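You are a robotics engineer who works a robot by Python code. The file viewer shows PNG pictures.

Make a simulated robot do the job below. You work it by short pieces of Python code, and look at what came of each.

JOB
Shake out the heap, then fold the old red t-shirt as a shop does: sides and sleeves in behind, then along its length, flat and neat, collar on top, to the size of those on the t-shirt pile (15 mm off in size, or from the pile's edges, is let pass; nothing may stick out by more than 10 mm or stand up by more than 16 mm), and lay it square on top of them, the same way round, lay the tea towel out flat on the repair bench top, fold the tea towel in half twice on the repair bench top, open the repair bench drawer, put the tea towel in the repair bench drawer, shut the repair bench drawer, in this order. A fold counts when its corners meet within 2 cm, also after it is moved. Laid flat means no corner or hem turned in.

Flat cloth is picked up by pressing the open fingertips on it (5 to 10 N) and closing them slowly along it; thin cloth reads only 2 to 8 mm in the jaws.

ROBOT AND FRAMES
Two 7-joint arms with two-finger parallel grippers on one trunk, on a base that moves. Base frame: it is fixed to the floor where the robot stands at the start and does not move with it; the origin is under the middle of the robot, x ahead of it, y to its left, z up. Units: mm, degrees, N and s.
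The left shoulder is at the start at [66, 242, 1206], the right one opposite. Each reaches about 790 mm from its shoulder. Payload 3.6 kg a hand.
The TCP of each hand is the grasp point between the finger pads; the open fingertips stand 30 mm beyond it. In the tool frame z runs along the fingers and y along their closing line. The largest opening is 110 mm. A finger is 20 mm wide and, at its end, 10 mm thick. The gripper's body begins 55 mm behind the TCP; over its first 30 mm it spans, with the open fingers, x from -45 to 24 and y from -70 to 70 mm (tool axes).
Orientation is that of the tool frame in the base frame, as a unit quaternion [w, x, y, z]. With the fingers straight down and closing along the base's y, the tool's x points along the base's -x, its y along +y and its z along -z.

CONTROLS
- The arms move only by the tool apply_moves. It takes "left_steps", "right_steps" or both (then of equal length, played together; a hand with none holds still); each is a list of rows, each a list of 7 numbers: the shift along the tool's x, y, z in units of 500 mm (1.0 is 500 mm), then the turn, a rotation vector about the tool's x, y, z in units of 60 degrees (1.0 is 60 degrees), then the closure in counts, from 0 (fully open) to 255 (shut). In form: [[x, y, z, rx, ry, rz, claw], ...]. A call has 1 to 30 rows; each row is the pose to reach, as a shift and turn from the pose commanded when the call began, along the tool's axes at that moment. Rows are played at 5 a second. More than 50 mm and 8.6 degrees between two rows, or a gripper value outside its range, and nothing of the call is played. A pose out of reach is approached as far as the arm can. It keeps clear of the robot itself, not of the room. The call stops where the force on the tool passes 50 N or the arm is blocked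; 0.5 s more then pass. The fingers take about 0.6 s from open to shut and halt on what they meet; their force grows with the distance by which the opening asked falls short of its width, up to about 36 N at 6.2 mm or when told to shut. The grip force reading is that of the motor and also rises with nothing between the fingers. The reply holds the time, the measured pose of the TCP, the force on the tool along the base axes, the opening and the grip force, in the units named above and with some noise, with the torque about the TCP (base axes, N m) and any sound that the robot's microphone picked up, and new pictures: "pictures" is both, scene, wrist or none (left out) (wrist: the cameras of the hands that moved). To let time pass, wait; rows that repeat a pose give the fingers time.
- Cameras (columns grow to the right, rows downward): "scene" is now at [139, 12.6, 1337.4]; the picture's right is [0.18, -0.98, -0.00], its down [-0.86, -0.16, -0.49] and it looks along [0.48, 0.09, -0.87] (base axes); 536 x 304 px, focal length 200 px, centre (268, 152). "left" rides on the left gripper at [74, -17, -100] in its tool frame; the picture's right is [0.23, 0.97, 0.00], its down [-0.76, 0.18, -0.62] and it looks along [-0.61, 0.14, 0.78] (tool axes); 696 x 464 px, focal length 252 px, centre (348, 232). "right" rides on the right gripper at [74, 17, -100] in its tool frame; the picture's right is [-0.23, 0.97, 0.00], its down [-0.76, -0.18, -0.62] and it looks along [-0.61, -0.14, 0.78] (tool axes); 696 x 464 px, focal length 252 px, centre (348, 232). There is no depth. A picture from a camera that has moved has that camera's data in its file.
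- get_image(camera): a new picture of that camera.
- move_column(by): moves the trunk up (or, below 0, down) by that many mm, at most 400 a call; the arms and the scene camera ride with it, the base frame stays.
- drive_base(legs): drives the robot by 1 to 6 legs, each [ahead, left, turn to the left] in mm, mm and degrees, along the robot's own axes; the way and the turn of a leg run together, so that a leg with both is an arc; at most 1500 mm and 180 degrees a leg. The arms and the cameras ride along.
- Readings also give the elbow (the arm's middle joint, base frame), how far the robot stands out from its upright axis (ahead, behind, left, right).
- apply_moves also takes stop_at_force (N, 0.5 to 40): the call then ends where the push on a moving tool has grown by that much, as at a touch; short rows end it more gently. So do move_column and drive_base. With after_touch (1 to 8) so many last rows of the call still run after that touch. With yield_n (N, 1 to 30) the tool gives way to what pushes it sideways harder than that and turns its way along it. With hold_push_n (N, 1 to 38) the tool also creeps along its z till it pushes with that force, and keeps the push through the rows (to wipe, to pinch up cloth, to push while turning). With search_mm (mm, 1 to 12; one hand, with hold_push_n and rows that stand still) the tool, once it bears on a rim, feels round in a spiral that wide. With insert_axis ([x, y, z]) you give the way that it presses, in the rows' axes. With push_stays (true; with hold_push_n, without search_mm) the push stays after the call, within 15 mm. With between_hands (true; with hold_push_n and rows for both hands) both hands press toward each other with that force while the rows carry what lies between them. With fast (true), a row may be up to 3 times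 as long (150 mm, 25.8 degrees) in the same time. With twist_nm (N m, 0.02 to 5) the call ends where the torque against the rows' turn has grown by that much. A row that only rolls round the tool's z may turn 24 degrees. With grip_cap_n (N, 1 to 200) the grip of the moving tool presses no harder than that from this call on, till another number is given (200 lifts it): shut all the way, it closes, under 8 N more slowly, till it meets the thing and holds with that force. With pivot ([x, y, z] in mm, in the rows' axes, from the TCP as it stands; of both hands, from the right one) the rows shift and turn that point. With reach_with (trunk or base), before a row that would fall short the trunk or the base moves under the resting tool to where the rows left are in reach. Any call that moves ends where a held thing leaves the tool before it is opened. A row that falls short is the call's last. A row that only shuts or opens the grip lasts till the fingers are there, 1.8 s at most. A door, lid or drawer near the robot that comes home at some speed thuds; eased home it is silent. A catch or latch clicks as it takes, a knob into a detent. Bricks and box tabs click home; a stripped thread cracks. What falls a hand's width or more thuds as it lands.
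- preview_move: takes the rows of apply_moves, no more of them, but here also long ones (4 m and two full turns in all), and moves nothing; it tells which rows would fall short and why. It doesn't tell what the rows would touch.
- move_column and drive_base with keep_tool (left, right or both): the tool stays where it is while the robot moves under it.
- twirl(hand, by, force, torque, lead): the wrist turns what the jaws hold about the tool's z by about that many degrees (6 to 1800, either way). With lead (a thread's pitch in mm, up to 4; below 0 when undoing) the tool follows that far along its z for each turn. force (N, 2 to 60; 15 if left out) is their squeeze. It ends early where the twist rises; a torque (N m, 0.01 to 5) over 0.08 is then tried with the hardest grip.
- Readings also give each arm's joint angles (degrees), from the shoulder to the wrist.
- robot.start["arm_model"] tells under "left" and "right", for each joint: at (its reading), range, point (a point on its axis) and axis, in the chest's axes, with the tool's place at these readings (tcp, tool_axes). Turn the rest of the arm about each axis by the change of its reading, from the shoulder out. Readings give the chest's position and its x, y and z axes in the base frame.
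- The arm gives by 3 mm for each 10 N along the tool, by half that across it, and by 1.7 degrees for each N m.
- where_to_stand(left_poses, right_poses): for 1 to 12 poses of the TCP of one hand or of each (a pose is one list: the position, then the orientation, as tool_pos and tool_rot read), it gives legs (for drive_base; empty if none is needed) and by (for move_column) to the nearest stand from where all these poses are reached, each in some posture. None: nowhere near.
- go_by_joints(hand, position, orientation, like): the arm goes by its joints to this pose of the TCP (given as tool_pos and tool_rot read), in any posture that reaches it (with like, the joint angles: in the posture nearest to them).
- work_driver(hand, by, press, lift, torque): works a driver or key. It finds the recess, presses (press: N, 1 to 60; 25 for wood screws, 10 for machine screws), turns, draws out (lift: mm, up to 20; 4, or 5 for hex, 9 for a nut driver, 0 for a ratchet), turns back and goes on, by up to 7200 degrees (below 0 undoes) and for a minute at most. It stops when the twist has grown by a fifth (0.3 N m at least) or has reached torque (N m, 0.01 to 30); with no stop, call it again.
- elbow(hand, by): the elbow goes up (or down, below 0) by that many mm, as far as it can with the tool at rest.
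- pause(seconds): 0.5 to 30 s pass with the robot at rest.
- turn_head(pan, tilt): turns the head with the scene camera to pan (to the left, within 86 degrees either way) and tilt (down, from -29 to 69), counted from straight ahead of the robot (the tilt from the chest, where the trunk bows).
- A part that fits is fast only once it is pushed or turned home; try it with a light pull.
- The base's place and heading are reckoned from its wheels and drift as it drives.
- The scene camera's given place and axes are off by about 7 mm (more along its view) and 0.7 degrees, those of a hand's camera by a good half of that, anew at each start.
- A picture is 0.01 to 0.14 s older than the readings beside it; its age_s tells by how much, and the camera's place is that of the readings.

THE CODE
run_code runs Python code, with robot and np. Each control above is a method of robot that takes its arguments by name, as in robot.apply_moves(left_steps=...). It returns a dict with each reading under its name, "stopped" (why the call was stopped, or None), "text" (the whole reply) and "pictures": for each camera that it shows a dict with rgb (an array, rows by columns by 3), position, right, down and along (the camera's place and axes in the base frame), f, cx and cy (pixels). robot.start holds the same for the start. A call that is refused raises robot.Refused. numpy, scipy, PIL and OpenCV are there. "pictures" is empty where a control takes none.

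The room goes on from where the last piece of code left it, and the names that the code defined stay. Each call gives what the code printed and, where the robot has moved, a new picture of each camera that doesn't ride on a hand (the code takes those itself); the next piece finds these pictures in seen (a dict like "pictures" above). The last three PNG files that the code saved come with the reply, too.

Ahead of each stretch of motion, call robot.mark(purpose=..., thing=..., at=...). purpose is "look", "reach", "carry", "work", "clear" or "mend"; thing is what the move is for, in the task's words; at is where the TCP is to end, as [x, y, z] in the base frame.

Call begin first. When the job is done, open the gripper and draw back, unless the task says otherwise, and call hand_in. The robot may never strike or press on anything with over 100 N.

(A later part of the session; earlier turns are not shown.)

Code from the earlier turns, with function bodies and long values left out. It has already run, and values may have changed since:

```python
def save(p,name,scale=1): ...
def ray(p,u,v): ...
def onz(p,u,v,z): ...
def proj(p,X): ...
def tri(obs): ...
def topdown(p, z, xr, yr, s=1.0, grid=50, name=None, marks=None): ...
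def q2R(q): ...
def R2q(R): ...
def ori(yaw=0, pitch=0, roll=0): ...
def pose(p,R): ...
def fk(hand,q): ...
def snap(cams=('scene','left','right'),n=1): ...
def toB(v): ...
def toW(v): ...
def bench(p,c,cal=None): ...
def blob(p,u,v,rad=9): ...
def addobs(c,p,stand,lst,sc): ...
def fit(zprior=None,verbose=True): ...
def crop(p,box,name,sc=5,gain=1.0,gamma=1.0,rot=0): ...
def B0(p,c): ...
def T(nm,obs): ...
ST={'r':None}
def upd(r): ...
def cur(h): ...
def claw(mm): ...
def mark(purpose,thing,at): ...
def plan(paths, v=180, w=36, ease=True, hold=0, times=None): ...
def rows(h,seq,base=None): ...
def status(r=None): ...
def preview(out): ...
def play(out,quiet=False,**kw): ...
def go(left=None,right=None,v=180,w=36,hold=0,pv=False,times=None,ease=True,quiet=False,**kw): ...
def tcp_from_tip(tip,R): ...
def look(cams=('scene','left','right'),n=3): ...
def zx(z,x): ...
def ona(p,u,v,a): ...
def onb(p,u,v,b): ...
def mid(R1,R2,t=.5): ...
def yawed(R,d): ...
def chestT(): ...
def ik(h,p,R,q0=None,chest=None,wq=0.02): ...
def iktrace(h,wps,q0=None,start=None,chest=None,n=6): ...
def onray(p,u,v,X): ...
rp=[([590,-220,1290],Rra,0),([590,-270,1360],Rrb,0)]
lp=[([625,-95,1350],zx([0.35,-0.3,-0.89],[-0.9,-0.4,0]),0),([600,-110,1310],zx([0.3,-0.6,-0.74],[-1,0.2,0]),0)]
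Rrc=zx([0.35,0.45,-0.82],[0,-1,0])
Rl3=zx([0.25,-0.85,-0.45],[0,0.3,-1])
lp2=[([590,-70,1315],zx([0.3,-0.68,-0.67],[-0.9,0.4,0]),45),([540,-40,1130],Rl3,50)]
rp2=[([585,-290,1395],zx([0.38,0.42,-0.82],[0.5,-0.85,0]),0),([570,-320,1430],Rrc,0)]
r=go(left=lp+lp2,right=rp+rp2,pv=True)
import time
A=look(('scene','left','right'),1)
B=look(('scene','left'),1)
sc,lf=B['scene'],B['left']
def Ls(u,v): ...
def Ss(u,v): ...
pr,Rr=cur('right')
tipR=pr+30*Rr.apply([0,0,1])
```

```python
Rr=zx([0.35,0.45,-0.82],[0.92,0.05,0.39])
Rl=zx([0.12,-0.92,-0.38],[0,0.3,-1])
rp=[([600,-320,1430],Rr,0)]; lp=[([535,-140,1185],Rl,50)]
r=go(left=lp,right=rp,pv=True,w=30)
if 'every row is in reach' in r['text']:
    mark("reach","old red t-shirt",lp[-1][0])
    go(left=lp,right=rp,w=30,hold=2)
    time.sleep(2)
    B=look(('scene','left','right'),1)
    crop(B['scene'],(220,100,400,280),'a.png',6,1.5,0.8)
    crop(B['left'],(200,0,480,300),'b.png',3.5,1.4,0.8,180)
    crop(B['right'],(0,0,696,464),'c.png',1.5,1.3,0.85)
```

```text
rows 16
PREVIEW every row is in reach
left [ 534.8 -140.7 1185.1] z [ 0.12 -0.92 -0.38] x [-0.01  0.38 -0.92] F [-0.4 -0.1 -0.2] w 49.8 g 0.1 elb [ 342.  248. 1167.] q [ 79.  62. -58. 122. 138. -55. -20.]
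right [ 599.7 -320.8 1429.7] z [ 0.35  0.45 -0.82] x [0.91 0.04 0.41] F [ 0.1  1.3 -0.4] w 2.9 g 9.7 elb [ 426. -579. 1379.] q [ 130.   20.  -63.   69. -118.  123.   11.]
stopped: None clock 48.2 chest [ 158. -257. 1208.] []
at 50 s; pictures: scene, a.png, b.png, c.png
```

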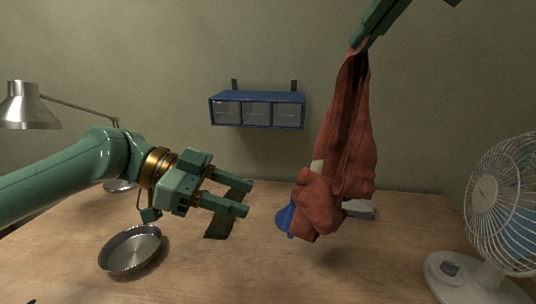

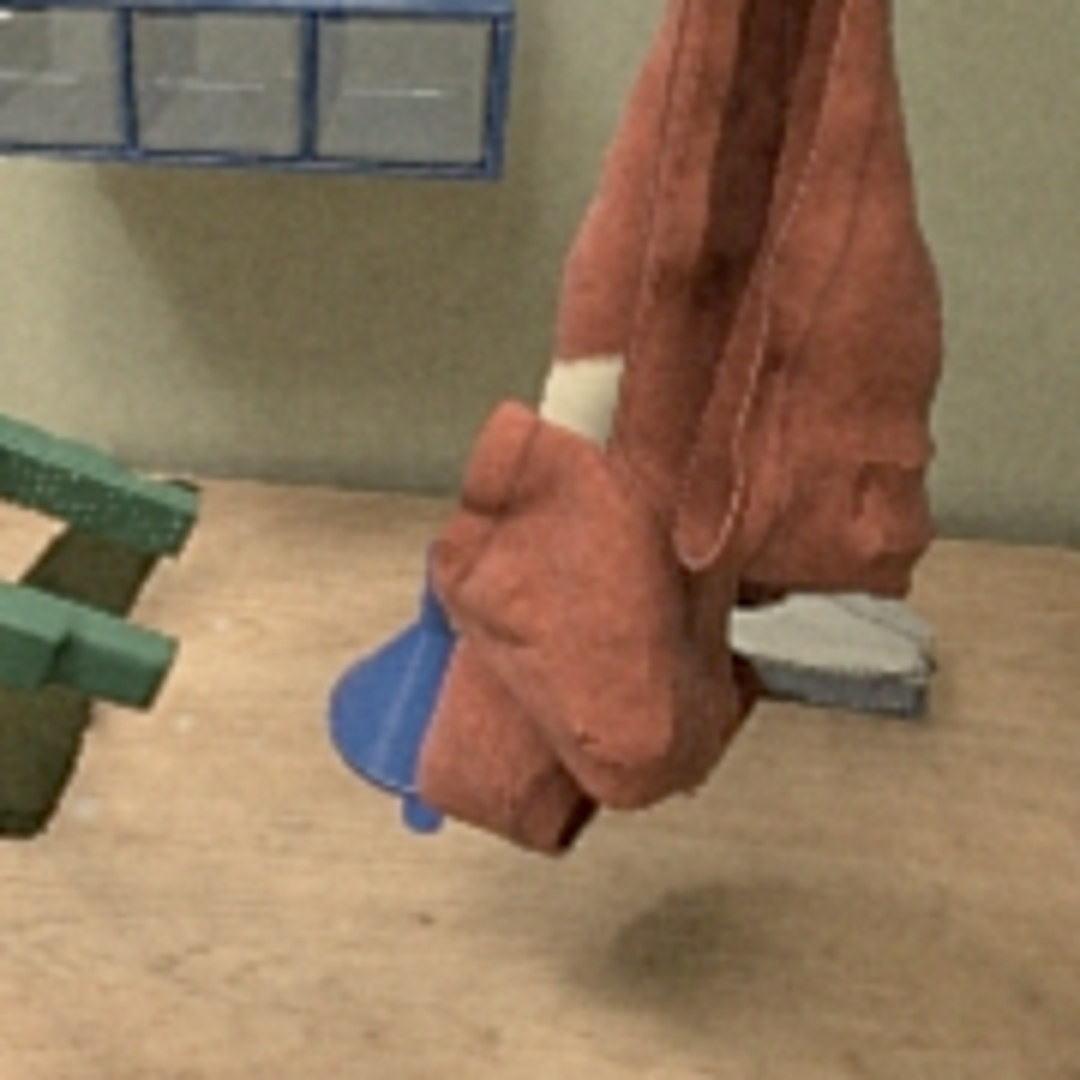

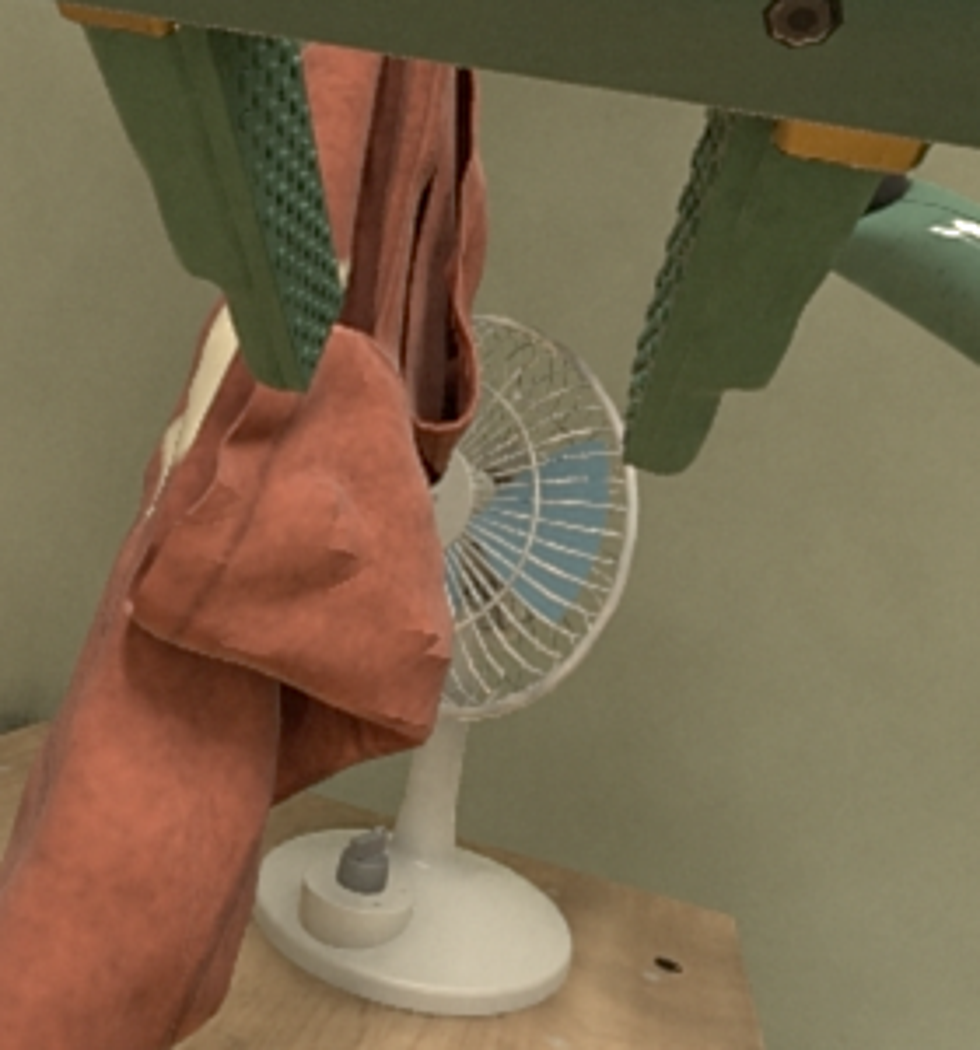

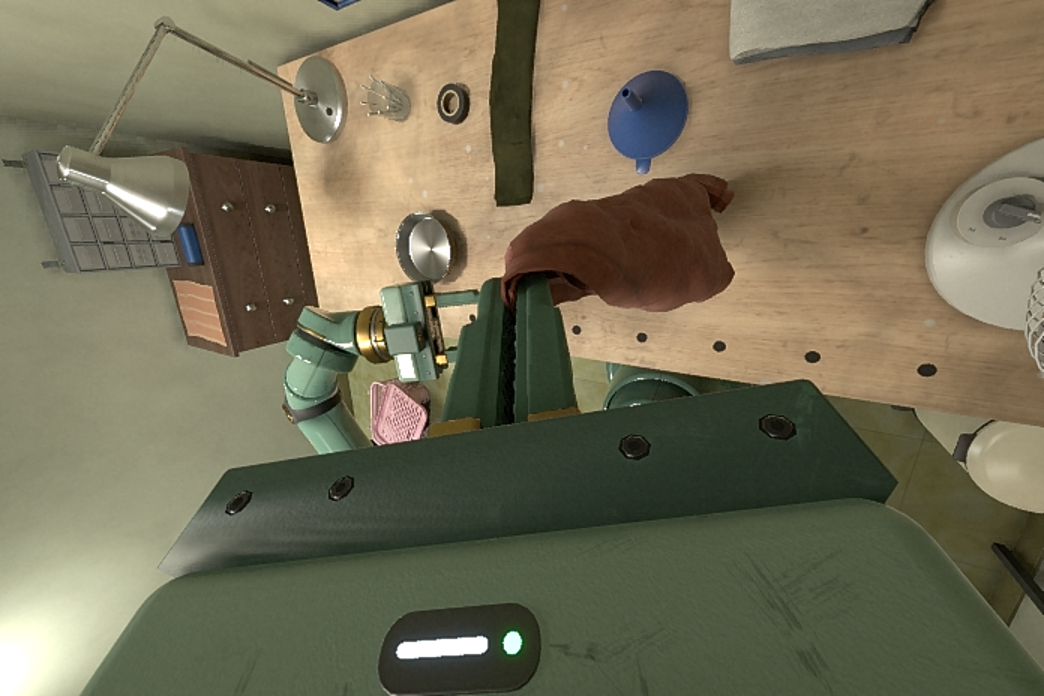

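```python
B=look(('scene','left'),3)
sc,lf=B['scene'],B['left']
def Ls(u,v): return (lf,480-u/3.5,300-v/3.5)
def Ss(u,v): return (sc,220+u/6,100+v/6)
U=T('underarm corner',[Ls(310,330),Ss(508,402)])
Tc=T('top corner',[Ls(130,606),Ss(436,575)])
M_=T('mid dent',[Ls(228,440),Ss(465,505)])
Sh=T('shoulder',[Ls(428,735),Ss(630,805)])
T('dent2',[Ls(345,553),Ss(525,640)])
T('armpit',[Ls(405,385),Ss(605,445)])
T('hem corner2',[Ls(440,430),Ss(697,567)])
T('knob',[Ls(362,860),(sc,451,266)])
crop(sc,(280,150,350,245),'a.png',11,1.5,0.8)
crop(lf,(345,80,455,215),'b.png',8,1.4,0.8,180)
```

```text
underarm corner [ 611.5 -262.6 1195.4] [6.9, 6.9]
top corner [ 631.1 -242.5 1113.2] [3.5, 3.5]
mid dent [ 618.6 -250.2 1156. ] [1.5, 1.5]
shoulder [ 562.2 -306.9 1085.9] [2.7, 2.7]
dent2 [ 585.2 -271.  1131.4] [0.1, 0.1]
armpit [ 590.8 -291.5 1190.4] [10.9, 10.9]
hem corner2 [ 577.  -316.9 1171.6] [0.6, 0.6]
knob [ 654.4 -635.2  927.2] [4.4, 4.4]
at 50 s; pictures: a.png, b.png
```

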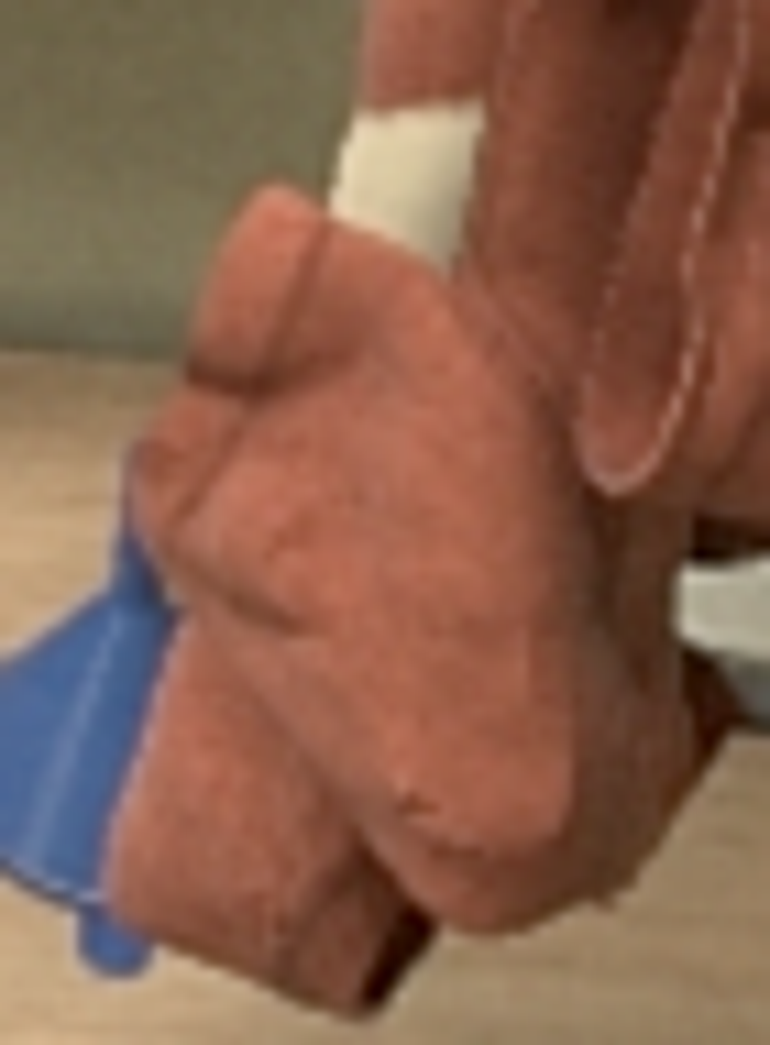

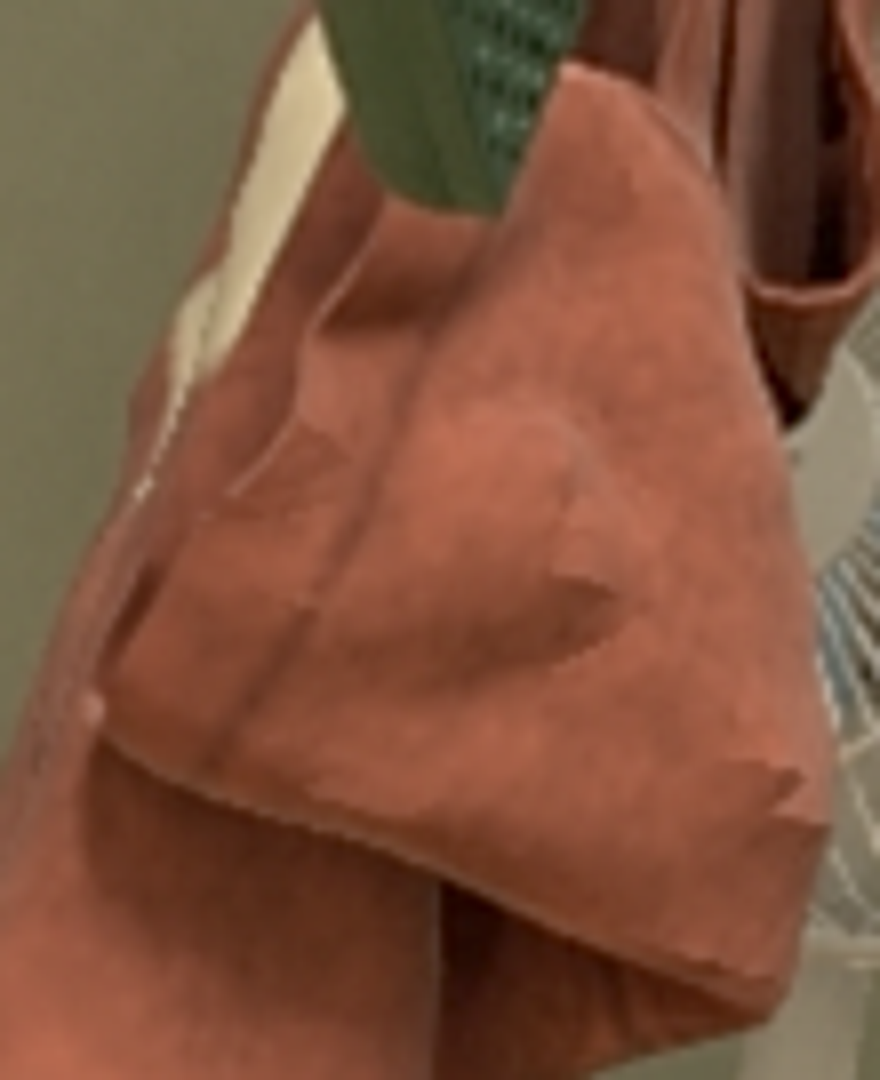

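```python
Rl=zx([-0.38,-0.87,-0.31],[0,0.3,-1])
ax=np.array([0.66,0.69,0.29])
tipg=np.array([617,-265,1129.])
pre=tcp_from_tip(tipg+48*ax,Rl)
r=go(left=[(pre,Rl,50),(tcp_from_tip(tipg,Rl),Rl,50)],pv=True)
if 'every row is in reach' in r['text']:
    mark("reach","old red t-shirt",pre)
    go(left=[(pre,Rl,50)],v=120,w=30,hold=1)
    B=look(('scene','left'),3)
    sc,lf=B['scene'],B['left']
    crop(sc,(250,140,350,245),'a.png',9,1.5,0.8)
    crop(lf,(230,20,470,290),'b.png',4,1.4,0.8,180)
```

```text
rows 7
PREVIEW every row is in reach
left [ 660.2 -206.8 1151.4] z [-0.38 -0.87 -0.31] x [ 0.02  0.33 -0.95] F [-0.5 -0.2 -0.2] w 49.8 g 0.1 elb [ 472.   59. 1133.] q [  80.   18.  -47.   56.  164. -115.  -27.]
right [ 600.1 -320.4 1429.2] z [ 0.35  0.45 -0.82] x [0.91 0.04 0.41] F [-0.2  0.6 -0.4] w 2.9 g 10.1 elb [ 426. -579. 1379.] q [ 130.   20.  -63.   69. -118.  123.   11.]
stopped: None clock 51.6 chest [ 158. -257. 1208.] []
at 52 s; pictures: scene, a.png, b.png
```

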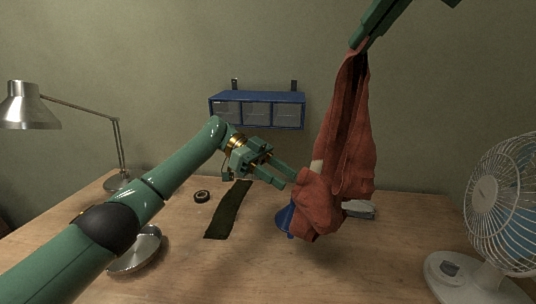

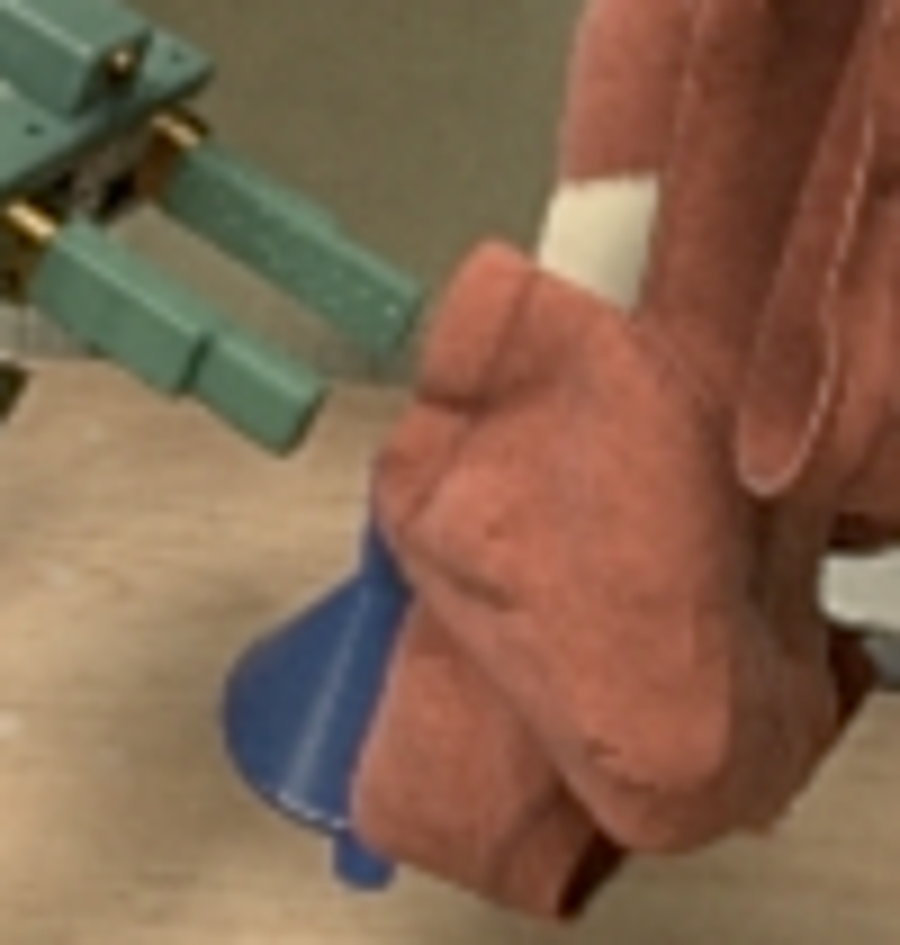

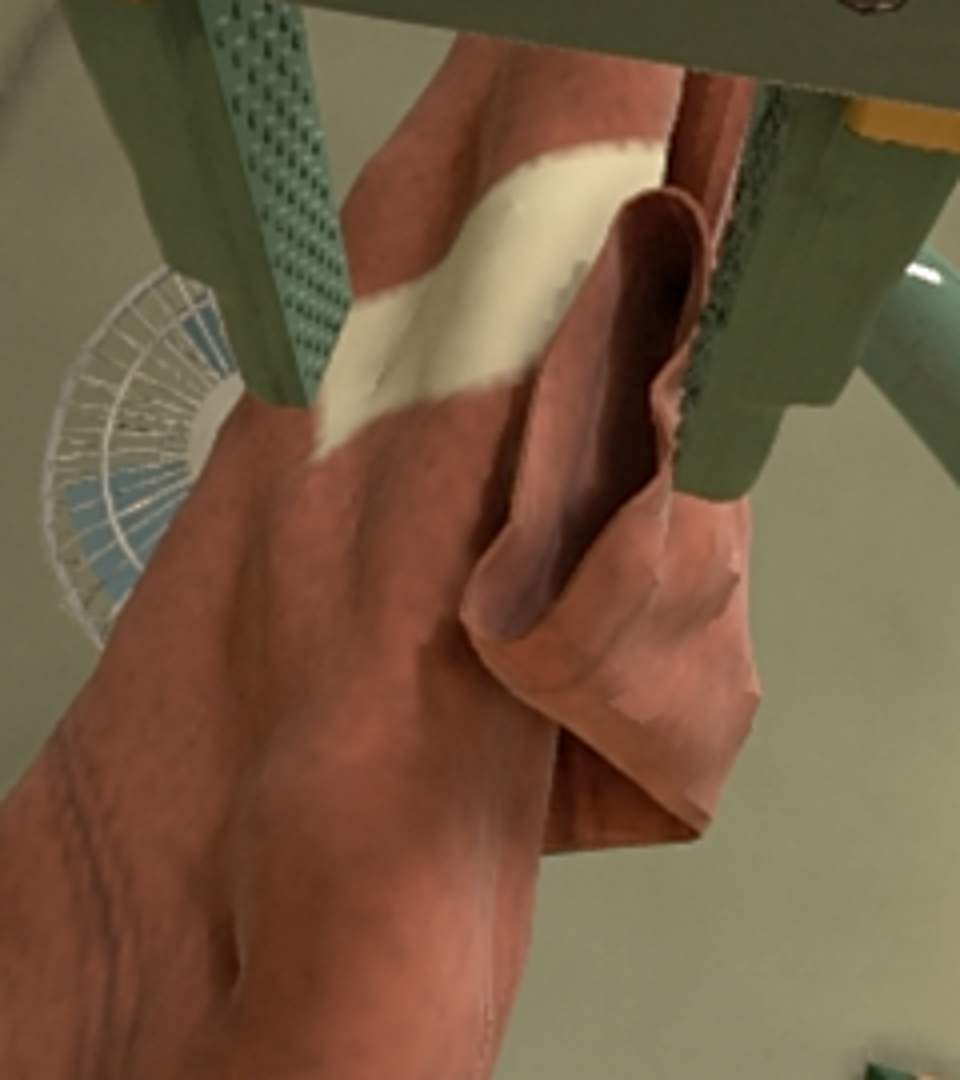

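```python
def Ls(u,v): return (lf,470-u/4,290-v/4)
def Ss(u,v): return (sc,250+u/9,140+v/9)
Tc=T('top corner',[Ls(490,636),Ss(378,490)])
U=T('underarm',[Ls(662,188),Ss(495,242)])
D=T('dent',[Ls(655,400),Ss(420,395)])
T('dent2',[Ls(738,578),Ss(507,600)])
T('shoulder',[Ls(703,835),Ss(665,850)])
T('print corner',[Ls(665,142),Ss(655,178)])
pl,Rl_=cur('left')
for nm,(u,v) in dict(far=(508,525),near=(640,495),far2=(470,590),near2=(575,565),c=(490,636)).items():
    o,d=ray(*Ls(u,v)); n=np.array([0.66,0.69,0.29]); X=o+d*((Tc-o)@n)/(d@n)
    print(nm,X.round(1),Rl_.inv().apply(X-pl).round(1))
```

```text
top corner [ 636.8 -239.4 1112.4] [3.5, 3.5]
underarm [ 622.5 -261.5 1196.5] [0.5, 0.5]
dent [ 618.5 -247.9 1155.5] [2.6, 2.6]
dent2 [ 582.6 -268.5 1133.3] [0.3, 0.3]
shoulder [ 559.3 -302.8 1087.4] [3.6, 3.6]
print corner [ 614.2 -291.3 1220.3] [0.5, 0.5]
far [ 635.8 -243.9 1125.4] [12.1 -6.1 49.6]
near [ 620.8 -233.9 1135.7] [  5.3 -24.7  43.4]
far2 [ 638.7 -242.1 1114.6] [22.9 -2.9 50.3]
near2 [ 627.1 -234.6 1122.9] [ 17.2 -17.2  45.5]
c [ 635.3 -236.9 1109.8] [29.1 -7.4 48.5]
at 52 s; pictures: none, as the robot has not moved
```

```python
g=pl+Rl_.apply([7,-20,37]); g1=pl+Rl_.apply([7,-11,14])
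r=go(left=[(g1,Rl_,42),(g,Rl_,40)],pv=True,v=60)
if 'every row is in reach' in r['text']:
    mark("reach","old red t-shirt",g)
    go(left=[(g1,Rl_,42),(g,Rl_,40),(g,Rl_,0)],times=[0.4,0.5,0.7],hold=2,ease=False)
    B=look(('scene','left'),2)
    sc,lf=B['scene'],B['left']
    crop(sc,(250,140,350,245),'a.png',9,1.5,0.8)
    crop(lf,(230,20,470,290),'b.png',4,1.4,0.8,180)
```

```text
rows 4
PREVIEW every row is in reach
left [ 627.7 -228.9 1135.6] z [-0.38 -0.87 -0.31] x [ 0.02  0.33 -0.95] F [-0.1 -0.3  0.1] w 3.1 g 4.8 elb [ 459.   64. 1096.] q [  72.   18.  -42.   70.  155. -108.  -23.]
right [ 600.  -320.5 1429.2] z [ 0.35  0.45 -0.82] x [0.91 0.04 0.41] F [-0.4  1.2 -0.4] w 2.9 g 10.0 elb [ 426. -579. 1379.] q [ 130.   20.  -63.   69. -118.  123.   11.]
stopped: None clock 64.0 chest [ 158. -256. 1208.] []
at 64 s; pictures: scene, a.png, b.png
```

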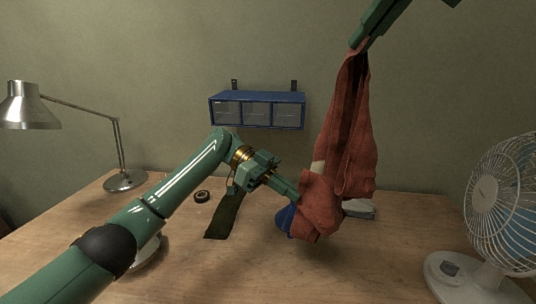

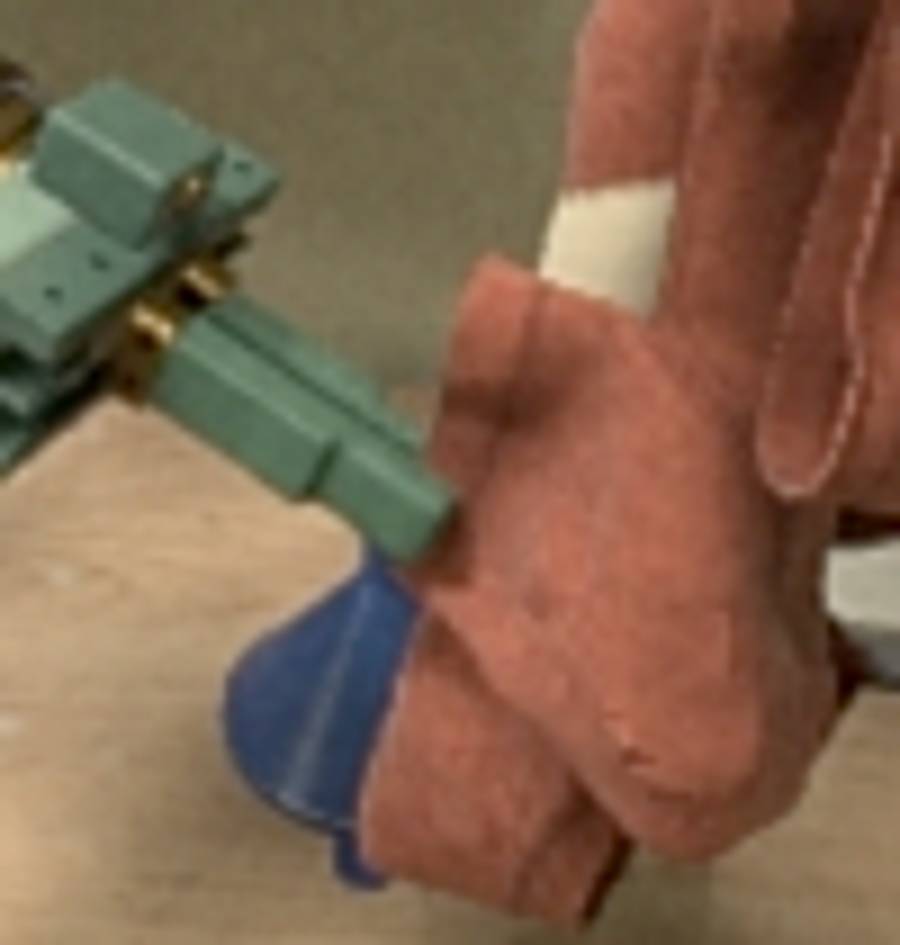

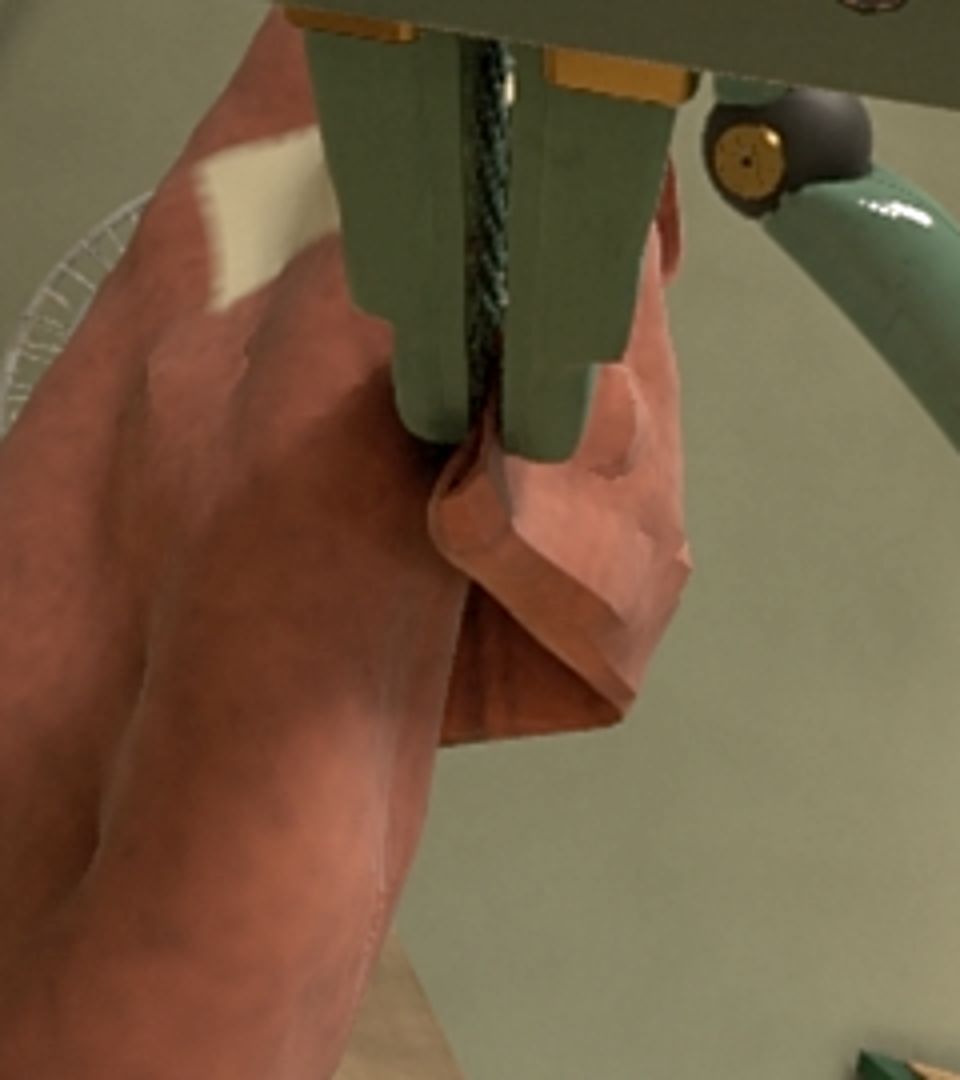

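```python
RL=zx([0.3,0.05,-0.95],[0,1,0]); RR=zx([0.28,0.57,-0.77],[0,-1,0])
tl=np.array([560,-110,1350.]); tr=np.array([560,-382,1280.])
def tipof(h):
    p,R=cur(h); return p+30*R.apply([0,0,1])
lp=[(tcp_from_tip([590,-190,1220],mid(Rl_,RL)),mid(Rl_,RL),0),(tcp_from_tip(tl,RL),RL,0)]
Rm=mid(cur('right')[1],RR)
rp=[(tcp_from_tip([585,-360,1370],Rm),Rm,0),(tcp_from_tip(tr,RR),RR,0)]
iktrace('left',lp);iktrace('right',rp)
r=go(left=lp,right=rp,pv=True)
if 'every row is in reach' in r['text']:
    mark("work","old red t-shirt",lp[-1][0])
    go(left=lp,right=rp,v=150,w=33,hold=3)
    upd(robot.turn_head(pan=0,tilt=33))
    time.sleep(1.5)
    B=look(('scene','left','right'),1)
    crop(B['scene'],(130,0,400,304),'a.png',4,1.4,0.8)
    crop(B['left'],(0,0,696,464),'b.png',1.5,1.3,0.85)
    crop(B['right'],(0,0,696,464),'c.png',1.5,1.3,0.85)
```

```text
left [ 591. -173. 1245.] q [ 100.   30.  -56.   89.  150. -118.    9.] err 0.0 elb [ 457.  122. 1236.] wr [ 598.  -68. 1403.]
left [ 551. -112. 1379.] q [ 152.   28.  -99.   86.  164. -127.   13.] err 6.8 elb [ 349.  106. 1438.] wr [ 489. -119. 1555.]
right [ 576. -375. 1394.] q [ 120.   30.  -53.   84. -120.  129.   58.] err 0.0 elb [ 431. -635. 1328.] wr [ 521. -471. 1549.]
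right [ 552. -399. 1303.] q [  95.   38.  -36.  107. -125.  127.  112.] err 0.0 elb [ 436. -674. 1221.] wr [ 498. -508. 1450.]
rows 14
PREVIEW left hand would fall short: row 13, 14 (row 13: joint 5 at its end (1 is at the shoulder); short by 17.0 mm and 4.0 degrees; another posture of the arm reaches the last pose; with reach_with the robot looks for a place from which the rows are in reach)
at 64 s; pictures: scene
```

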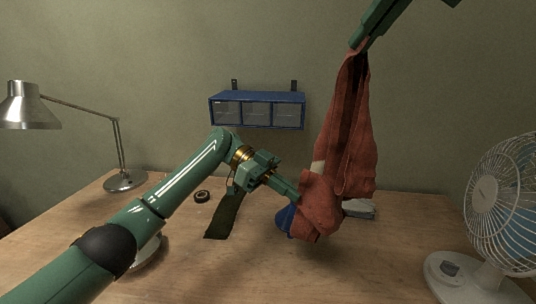

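```python
RL=zx([0.25,-0.2,-0.95],[0,1,0])
tl=np.array([540,-110,1340.]); tr=np.array([540,-382,1270.])
lp=[(tcp_from_tip([590,-190,1220],mid(Rl_,RL)),mid(Rl_,RL),0),(tcp_from_tip(tl,RL),RL,0)]
rp=[(tcp_from_tip([585,-360,1370],Rm),Rm,0),(tcp_from_tip(tr,RR),RR,0)]
def W_(tip,R,o=0): return (tcp_from_tip(tip,R),R,o)
RL2=zx([0.1,-0.1,-0.99],[0,1,0]); RR2=zx([0.1,0.58,-0.8],[0,-1,0])
lp2=[W_([390,-110,1250],RL2),W_([390,-110,1180],RL2),W_([600,-110,1050],RL2),W_([690,-110,900],RL2),W_([480,-110,910],RL2)]
rp2=[W_([390,-382,1180],RR2),W_([390,-382,1110],RR2),W_([560,-382,1000],RR2),W_([620,-382,900],RR2),W_([550,-382,905],RR2)]
iktrace('left',lp+lp2);iktrace('right',rp+rp2)
r=go(left=lp,right=rp,pv=True)
r=go(left=lp+lp2,right=rp+rp2,pv=True)
```

```text
left [ 592. -170. 1243.] q [  95.   31.  -52.   90.  150. -114.    5.] err 0.0 elb [ 455.  129. 1214.] wr [ 606.  -47. 1386.]
left [ 533. -104. 1368.] q [ 143.   37.  -86.   92.  164. -124.   15.] err 5.2 elb [ 362.  152. 1396.] wr [ 481.  -65. 1545.]
left [ 387. -107. 1280.] q [ 155.   48.  -94.  130.  164. -101.   24.] err 30.2 elb [ 300.  198. 1400.] wr [ 353.  -82. 1448.]
left [ 387. -107. 1210.] q [151.  48. -99. 136. 161. -98.  24.] err 0.0 elb [ 318.  197. 1389.] wr [ 368.  -88. 1398.]
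left [ 597. -107. 1080.] q [ 119.   38. -106.  105.  129.  -90.    0.] err 0.0 elb [ 424.  156. 1293.] wr [ 578.  -88. 1268.]
left [ 687. -107.  930.] q [  97.   27. -106.   77.  115.  -78.  -19.] err 0.0 elb [ 466.  104. 1196.] wr [ 668.  -88. 1118.]
left [ 477. -107.  940.] q [ 104.   44. -115.  131.   96.  -78.   22.] err 0.0 elb [ 419.  183. 1222.] wr [ 458.  -88. 1128.]
right [ 576. -375. 1394.] q [ 120.   30.  -53.   84. -120.  129.   58.] err 0.0 elb [ 431. -635. 1328.] wr [ 521. -471. 1549.]
right [ 532. -399. 1293.] q [  93.   39.  -33.  113. -125.  128.  115.] err 0.0 elb [ 433. -680. 1211.] wr [ 478. -508. 1440.]
right [ 387. -400. 1204.] q [  74.   38.  -15.  144. -114.  133.  141.] err 0.0 elb [ 419. -683. 1130.] wr [ 368. -510. 1357.]
right [ 387. -400. 1134.] q [  56.   36.  -14.  144. -127.  140.  126.] err 24.0 elb [ 391. -674. 1059.] wr [ 402. -509. 1296.]
right [ 557. -400. 1024.] q [  45.   35.  -26.  118. -142.  117.  103.] err 0.0 elb [ 358. -668. 1014.] wr [ 538. -510. 1177.]
right [ 617. -400.  924.] q [  41.   29.  -29.   98. -144.  105.   91.] err 0.0 elb [ 354. -639.  988.] wr [ 598. -510. 1077.]
right [ 547. -400.  929.] q [  31.   35.  -26.  115. -145.  106.   98.] err 0.0 elb [ 307. -664.  974.] wr [ 528. -510. 1082.]
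rows 14
PREVIEW left hand would fall short: row 13, 14 (row 13: joint 5 at its end (1 is at the shoulder); short by 6.0 mm and 1.0 degrees; another posture of the arm reaches the last pose; with reach_with the robot looks for a place from which the rows are in reach)
rows 47
PREVIEW left hand would fall short: row 10, 11, 12, 13, 14, 15, 16 (row 10: joint 5 at its end (1 is at the shoulder); short by 10.0 mm and 2.0 degrees; another posture of the arm reaches the last pose; with reach_with the robot looks for a place from which the rows are in reach)
right hand would fall short: row 15, 16, 17, 18 (row 15: joint 4 at its end (1 is at the shoulder); short by 11.0 mm and 0.0 degrees; another posture of the arm reaches the last pose; with reach_with the robot looks for a place from which the rows are in reach)
at 64 s; pictures: scene
```

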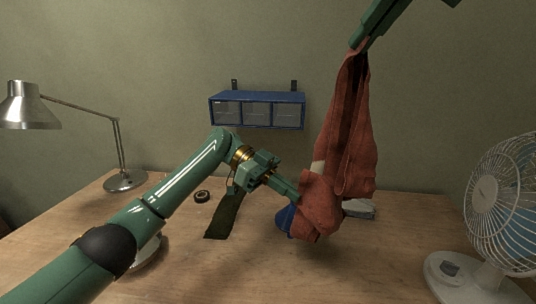

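```python
for ly,lx,rx in [(-0.35,-0.15,-0.25),(-0.45,-0.15,-0.25),(-0.35,-0.3,-0.35)]:
    RL=zx([0.15,ly,-0.9],[0,1,0]); RR=zx([0.15,0.57,-0.8],[0,-1,0])
    tl=np.array([560,-110,1325.]); tr=np.array([560,-382,1255.])
    lp=[W_([590,-190,1220],mid(Rl_,RL)),W_(tl,RL)]
    Rm=mid(cur('right')[1],RR)
    rp=[W_([585,-360,1360],Rm),W_(tr,RR)]
    RL2=zx([lx,ly,-0.9],[0,1,0]); RR2=zx([rx,0.58,-0.8],[0,-1,0])
    lp2=[W_([392,-110,1290],RL2),W_([400,-110,1170],RL2),W_([600,-110,1050],RL2),W_([690,-110,900],RL2)]
    rp2=[W_([392,-382,1220],RR2),W_([400,-382,1100],RR2),W_([560,-382,1000],RR2),W_([620,-382,900],RR2)]
    print(ly,lx,rx); r=go(left=lp+lp2,right=rp+rp2,pv=True)
iktrace('left',lp+lp2);iktrace('right',rp+rp2)
```

```text
-0.35 -0.15 -0.25
rows 35
PREVIEW left hand would fall short: row 11, 12, 13, 14, 15, 16, 17, 18, 19, 20 (row 11: joint 5 at its end (1 is at the shoulder); short by 7.0 mm and 2.0 degrees; another posture of the arm reaches the last pose; with reach_with the robot looks for a place from which the rows are in reach)
-0.45 -0.15 -0.25
rows 35
PREVIEW left hand would fall short: row 13, 14, 15, 16, 17, 18, 19, 20 (row 13: joint 5 at its end (1 is at the shoulder); short by 12.0 mm and 3.0 degrees; another posture of the arm reaches the last pose; with reach_with the robot looks for a place from which the rows are in reach)
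-0.35 -0.3 -0.35
rows 34
PREVIEW left hand would fall short: row 12, 13, 14, 15, 16, 17, 18, 19, 20, 21, 22 (row 12: joint 5 at its end (1 is at the shoulder); short by 21.0 mm and 6.0 degrees; another posture of the arm reaches the last pose; with reach_with the robot looks for a place from which the rows are in reach)
left [ 594. -169. 1241.] q [  93.   32.  -50.   88.  152. -113.    2.] err 0.0 elb [ 454.  131. 1201.] wr [ 617.  -35. 1374.]
left [ 555.  -99. 1353.] q [ 129.   39.  -74.   88.  164. -126.   15.] err 3.7 elb [ 393.  160. 1350.] wr [ 523.  -31. 1525.]
left [ 401. -100. 1317.] q [ 116.   52.  -57.  124.  164. -105.   38.] err 78.1 elb [ 372.  215. 1289.] wr [ 409.  -25. 1446.]
left [ 409. -100. 1197.] q [ 115.   56.  -77.  129.  164. -102.   25.] err 22.0 elb [ 361.  230. 1273.] wr [ 449.  -33. 1357.]
left [ 609. -100. 1077.] q [  97.   37.  -83.   82.  155. -116.   -0.] err 0.0 elb [ 444.  149. 1210.] wr [ 665.  -34. 1246.]
left [ 699. -100.  927.] q [  84.   15.  -81.   35.  140. -113.  -30.] err 0.0 elb [ 478.   37. 1139.] wr [ 755.  -34. 1096.]
right [ 578. -374. 1385.] q [ 120.   30.  -56.   81. -120.  132.   57.] err 0.0 elb [ 433. -630. 1331.] wr [ 535. -466. 1546.]
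right [ 555. -399. 1279.] q [  93.   37.  -37.  104. -123.  130.  112.] err 0.0 elb [ 439. -671. 1210.] wr [ 527. -508. 1432.]
right [ 402. -399. 1243.] q [  77.   31.  -21.  122. -105.  142.  147.] err 0.0 elb [ 444. -650. 1139.] wr [ 465. -504. 1388.]
right [ 410. -399. 1123.] q [  56.   39.  -24.  131. -112.  133.  137.] err 0.0 elb [ 383. -685. 1062.] wr [ 473. -504. 1268.]
right [ 570. -399. 1023.] q [  63.   35.  -45.   93. -122.  126.  105.] err 0.0 elb [ 410. -661. 1073.] wr [ 633. -504. 1168.]
right [ 630. -399.  923.] q [  63.   27.  -52.   67. -125.  118.   89.] err 0.0 elb [ 427. -618. 1059.] wr [ 693. -504. 1068.]
at 64 s; pictures: scene
```

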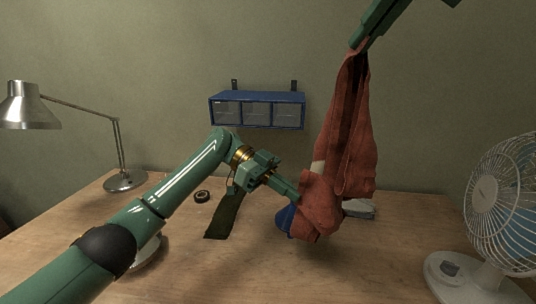

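```python
mark("work","old red t-shirt",cur('left')[0]+[0,0,130])
upd(robot.move_column(by=130)); status()
print(ST['r']['chest axes'],ST['r']['trunk travel left (down, up)'])
for ly,lx,rx in [(-0.1,0.1,0.0),(-0.25,0.1,0.0),(-0.25,0.0,-0.1)]:
    RL=zx([0.2,ly,-0.95],[0,1,0]); RR=zx([0.2,0.57,-0.8],[0,-1,0])
    tl=np.array([540,-110,1350.]); tr=np.array([540,-382,1280.])
    lp=[W_([585,-190,1300],mid(cur('left')[1],RL)),W_(tl,RL)]
    Rm=mid(cur('right')[1],RR)
    rp=[W_([575,-360,1420],Rm),W_(tr,RR)]
    RL2=zx([lx,ly,-0.95],[0,1,0]); RR2=zx([rx,0.58,-0.8],[0,-1,0])
    lp2=[W_([385,-110,1290],RL2),W_([400,-110,1170],RL2),W_([600,-110,1050],RL2),W_([690,-110,900],RL2)]
    rp2=[W_([385,-382,1220],RR2),W_([400,-382,1100],RR2),W_([560,-382,1000],RR2),W_([620,-382,900],RR2)]
    print(ly,lx,rx); r=go(left=lp+lp2,right=rp+rp2,pv=True)
```

```text
left [ 628.4 -229.3 1264.4] z [-0.38 -0.87 -0.31] x [ 0.02  0.33 -0.94] F [-0.2 -0.2  0.1] w 3.1 g 4.3 elb [ 440.   35. 1240.] q [  70.   12.  -38.   57.  155. -117.  -24.]
right [ 601.  -321.1 1558.2] z [ 0.35  0.45 -0.82] x [0.91 0.04 0.41] F [-0.2  1.2 -0.3] w 2.9 g 10.2 elb [ 383. -573. 1532.] q [ 131.   19.  -78.   61. -103.  112.    9.]
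stopped: None clock 66.1 chest [ 129. -257. 1337.] []
[[0.9899, 0.1333, -0.0475], [-0.1335, 0.991, 0.0], [0.0471, 0.0064, 0.9989]] [-451.0, 312.0]
-0.1 0.1 0.0
rows 34
PREVIEW right hand would fall short: row 18 (row 18: joint 4 at its end (1 is at the shoulder); short by 12.0 mm and 0.0 degrees; another posture of the arm reaches the last pose; with reach_with the robot looks for a place from which the rows are in reach)
-0.25 0.1 0.0
rows 34
PREVIEW right hand would fall short: row 18 (row 18: joint 4 at its end (1 is at the shoulder); short by 12.0 mm and 0.0 degrees; another posture of the arm reaches the last pose; with reach_with the robot looks for a place from which the rows are in reach)
-0.25 0.0 -0.1
rows 34
PREVIEW every row is in reach
at 67 s; pictures: scene
```

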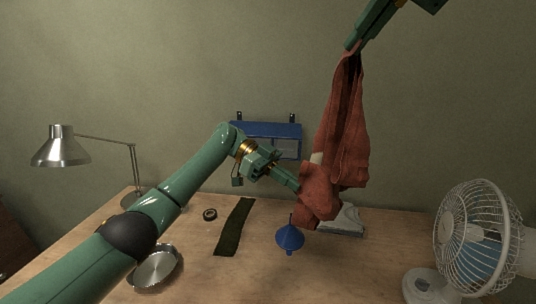

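```python
RL=zx([0.2,-0.1,-0.95],[0,1,0]); RR=zx([0.15,0.57,-0.8],[0,-1,0])
tl=np.array([540,-110,1350.]); tr=np.array([540,-382,1280.])
lp=[W_([585,-190,1300],mid(cur('left')[1],RL)),W_(tl,RL)]
Rm=mid(cur('right')[1],RR)
rp=[W_([575,-360,1420],Rm),W_(tr,RR)]
r=go(left=lp,right=rp,pv=True)
if 'every row is in reach' in r['text']:
    mark("work","old red t-shirt",lp[-1][0])
    go(left=lp,right=rp,v=150,w=33,hold=3)
    upd(robot.turn_head(pan=0,tilt=50))
    time.sleep(1.5)
    B=look(('scene','left','right'),1)
    crop(B['scene'],(130,20,400,290),'a.png',4,1.4,0.8)
    crop(B['left'],(0,0,696,464),'b.png',1.5,1.3,0.85)
    crop(B['right'],(0,0,696,464),'c.png',1.5,1.3,0.85)
```

```text
rows 14
PREVIEW every row is in reach
left [ 533.2 -106.4 1380.1] z [ 0.2  -0.1  -0.97] x [ 0.02  0.99 -0.1 ] F [-0.  -0.1  0. ] w 3.1 g 4.6 elb [ 395.  151. 1433.] q [ 112.   37.  -71.  102.  153. -134.   29.]
right [ 534.3 -399.1 1305.7] z [ 0.15  0.58 -0.8 ] x [ 0.11 -0.82 -0.57] F [-0.7  1.6 -0.2] w 2.9 g 10.2 elb [ 359. -731. 1346.] q [  92.   53.  -65.  114. -100.   91.  123.]
stopped: None clock 71.5 chest [ 128. -257. 1338.] []
at 75 s; pictures: scene, a.png, b.png, c.png
```

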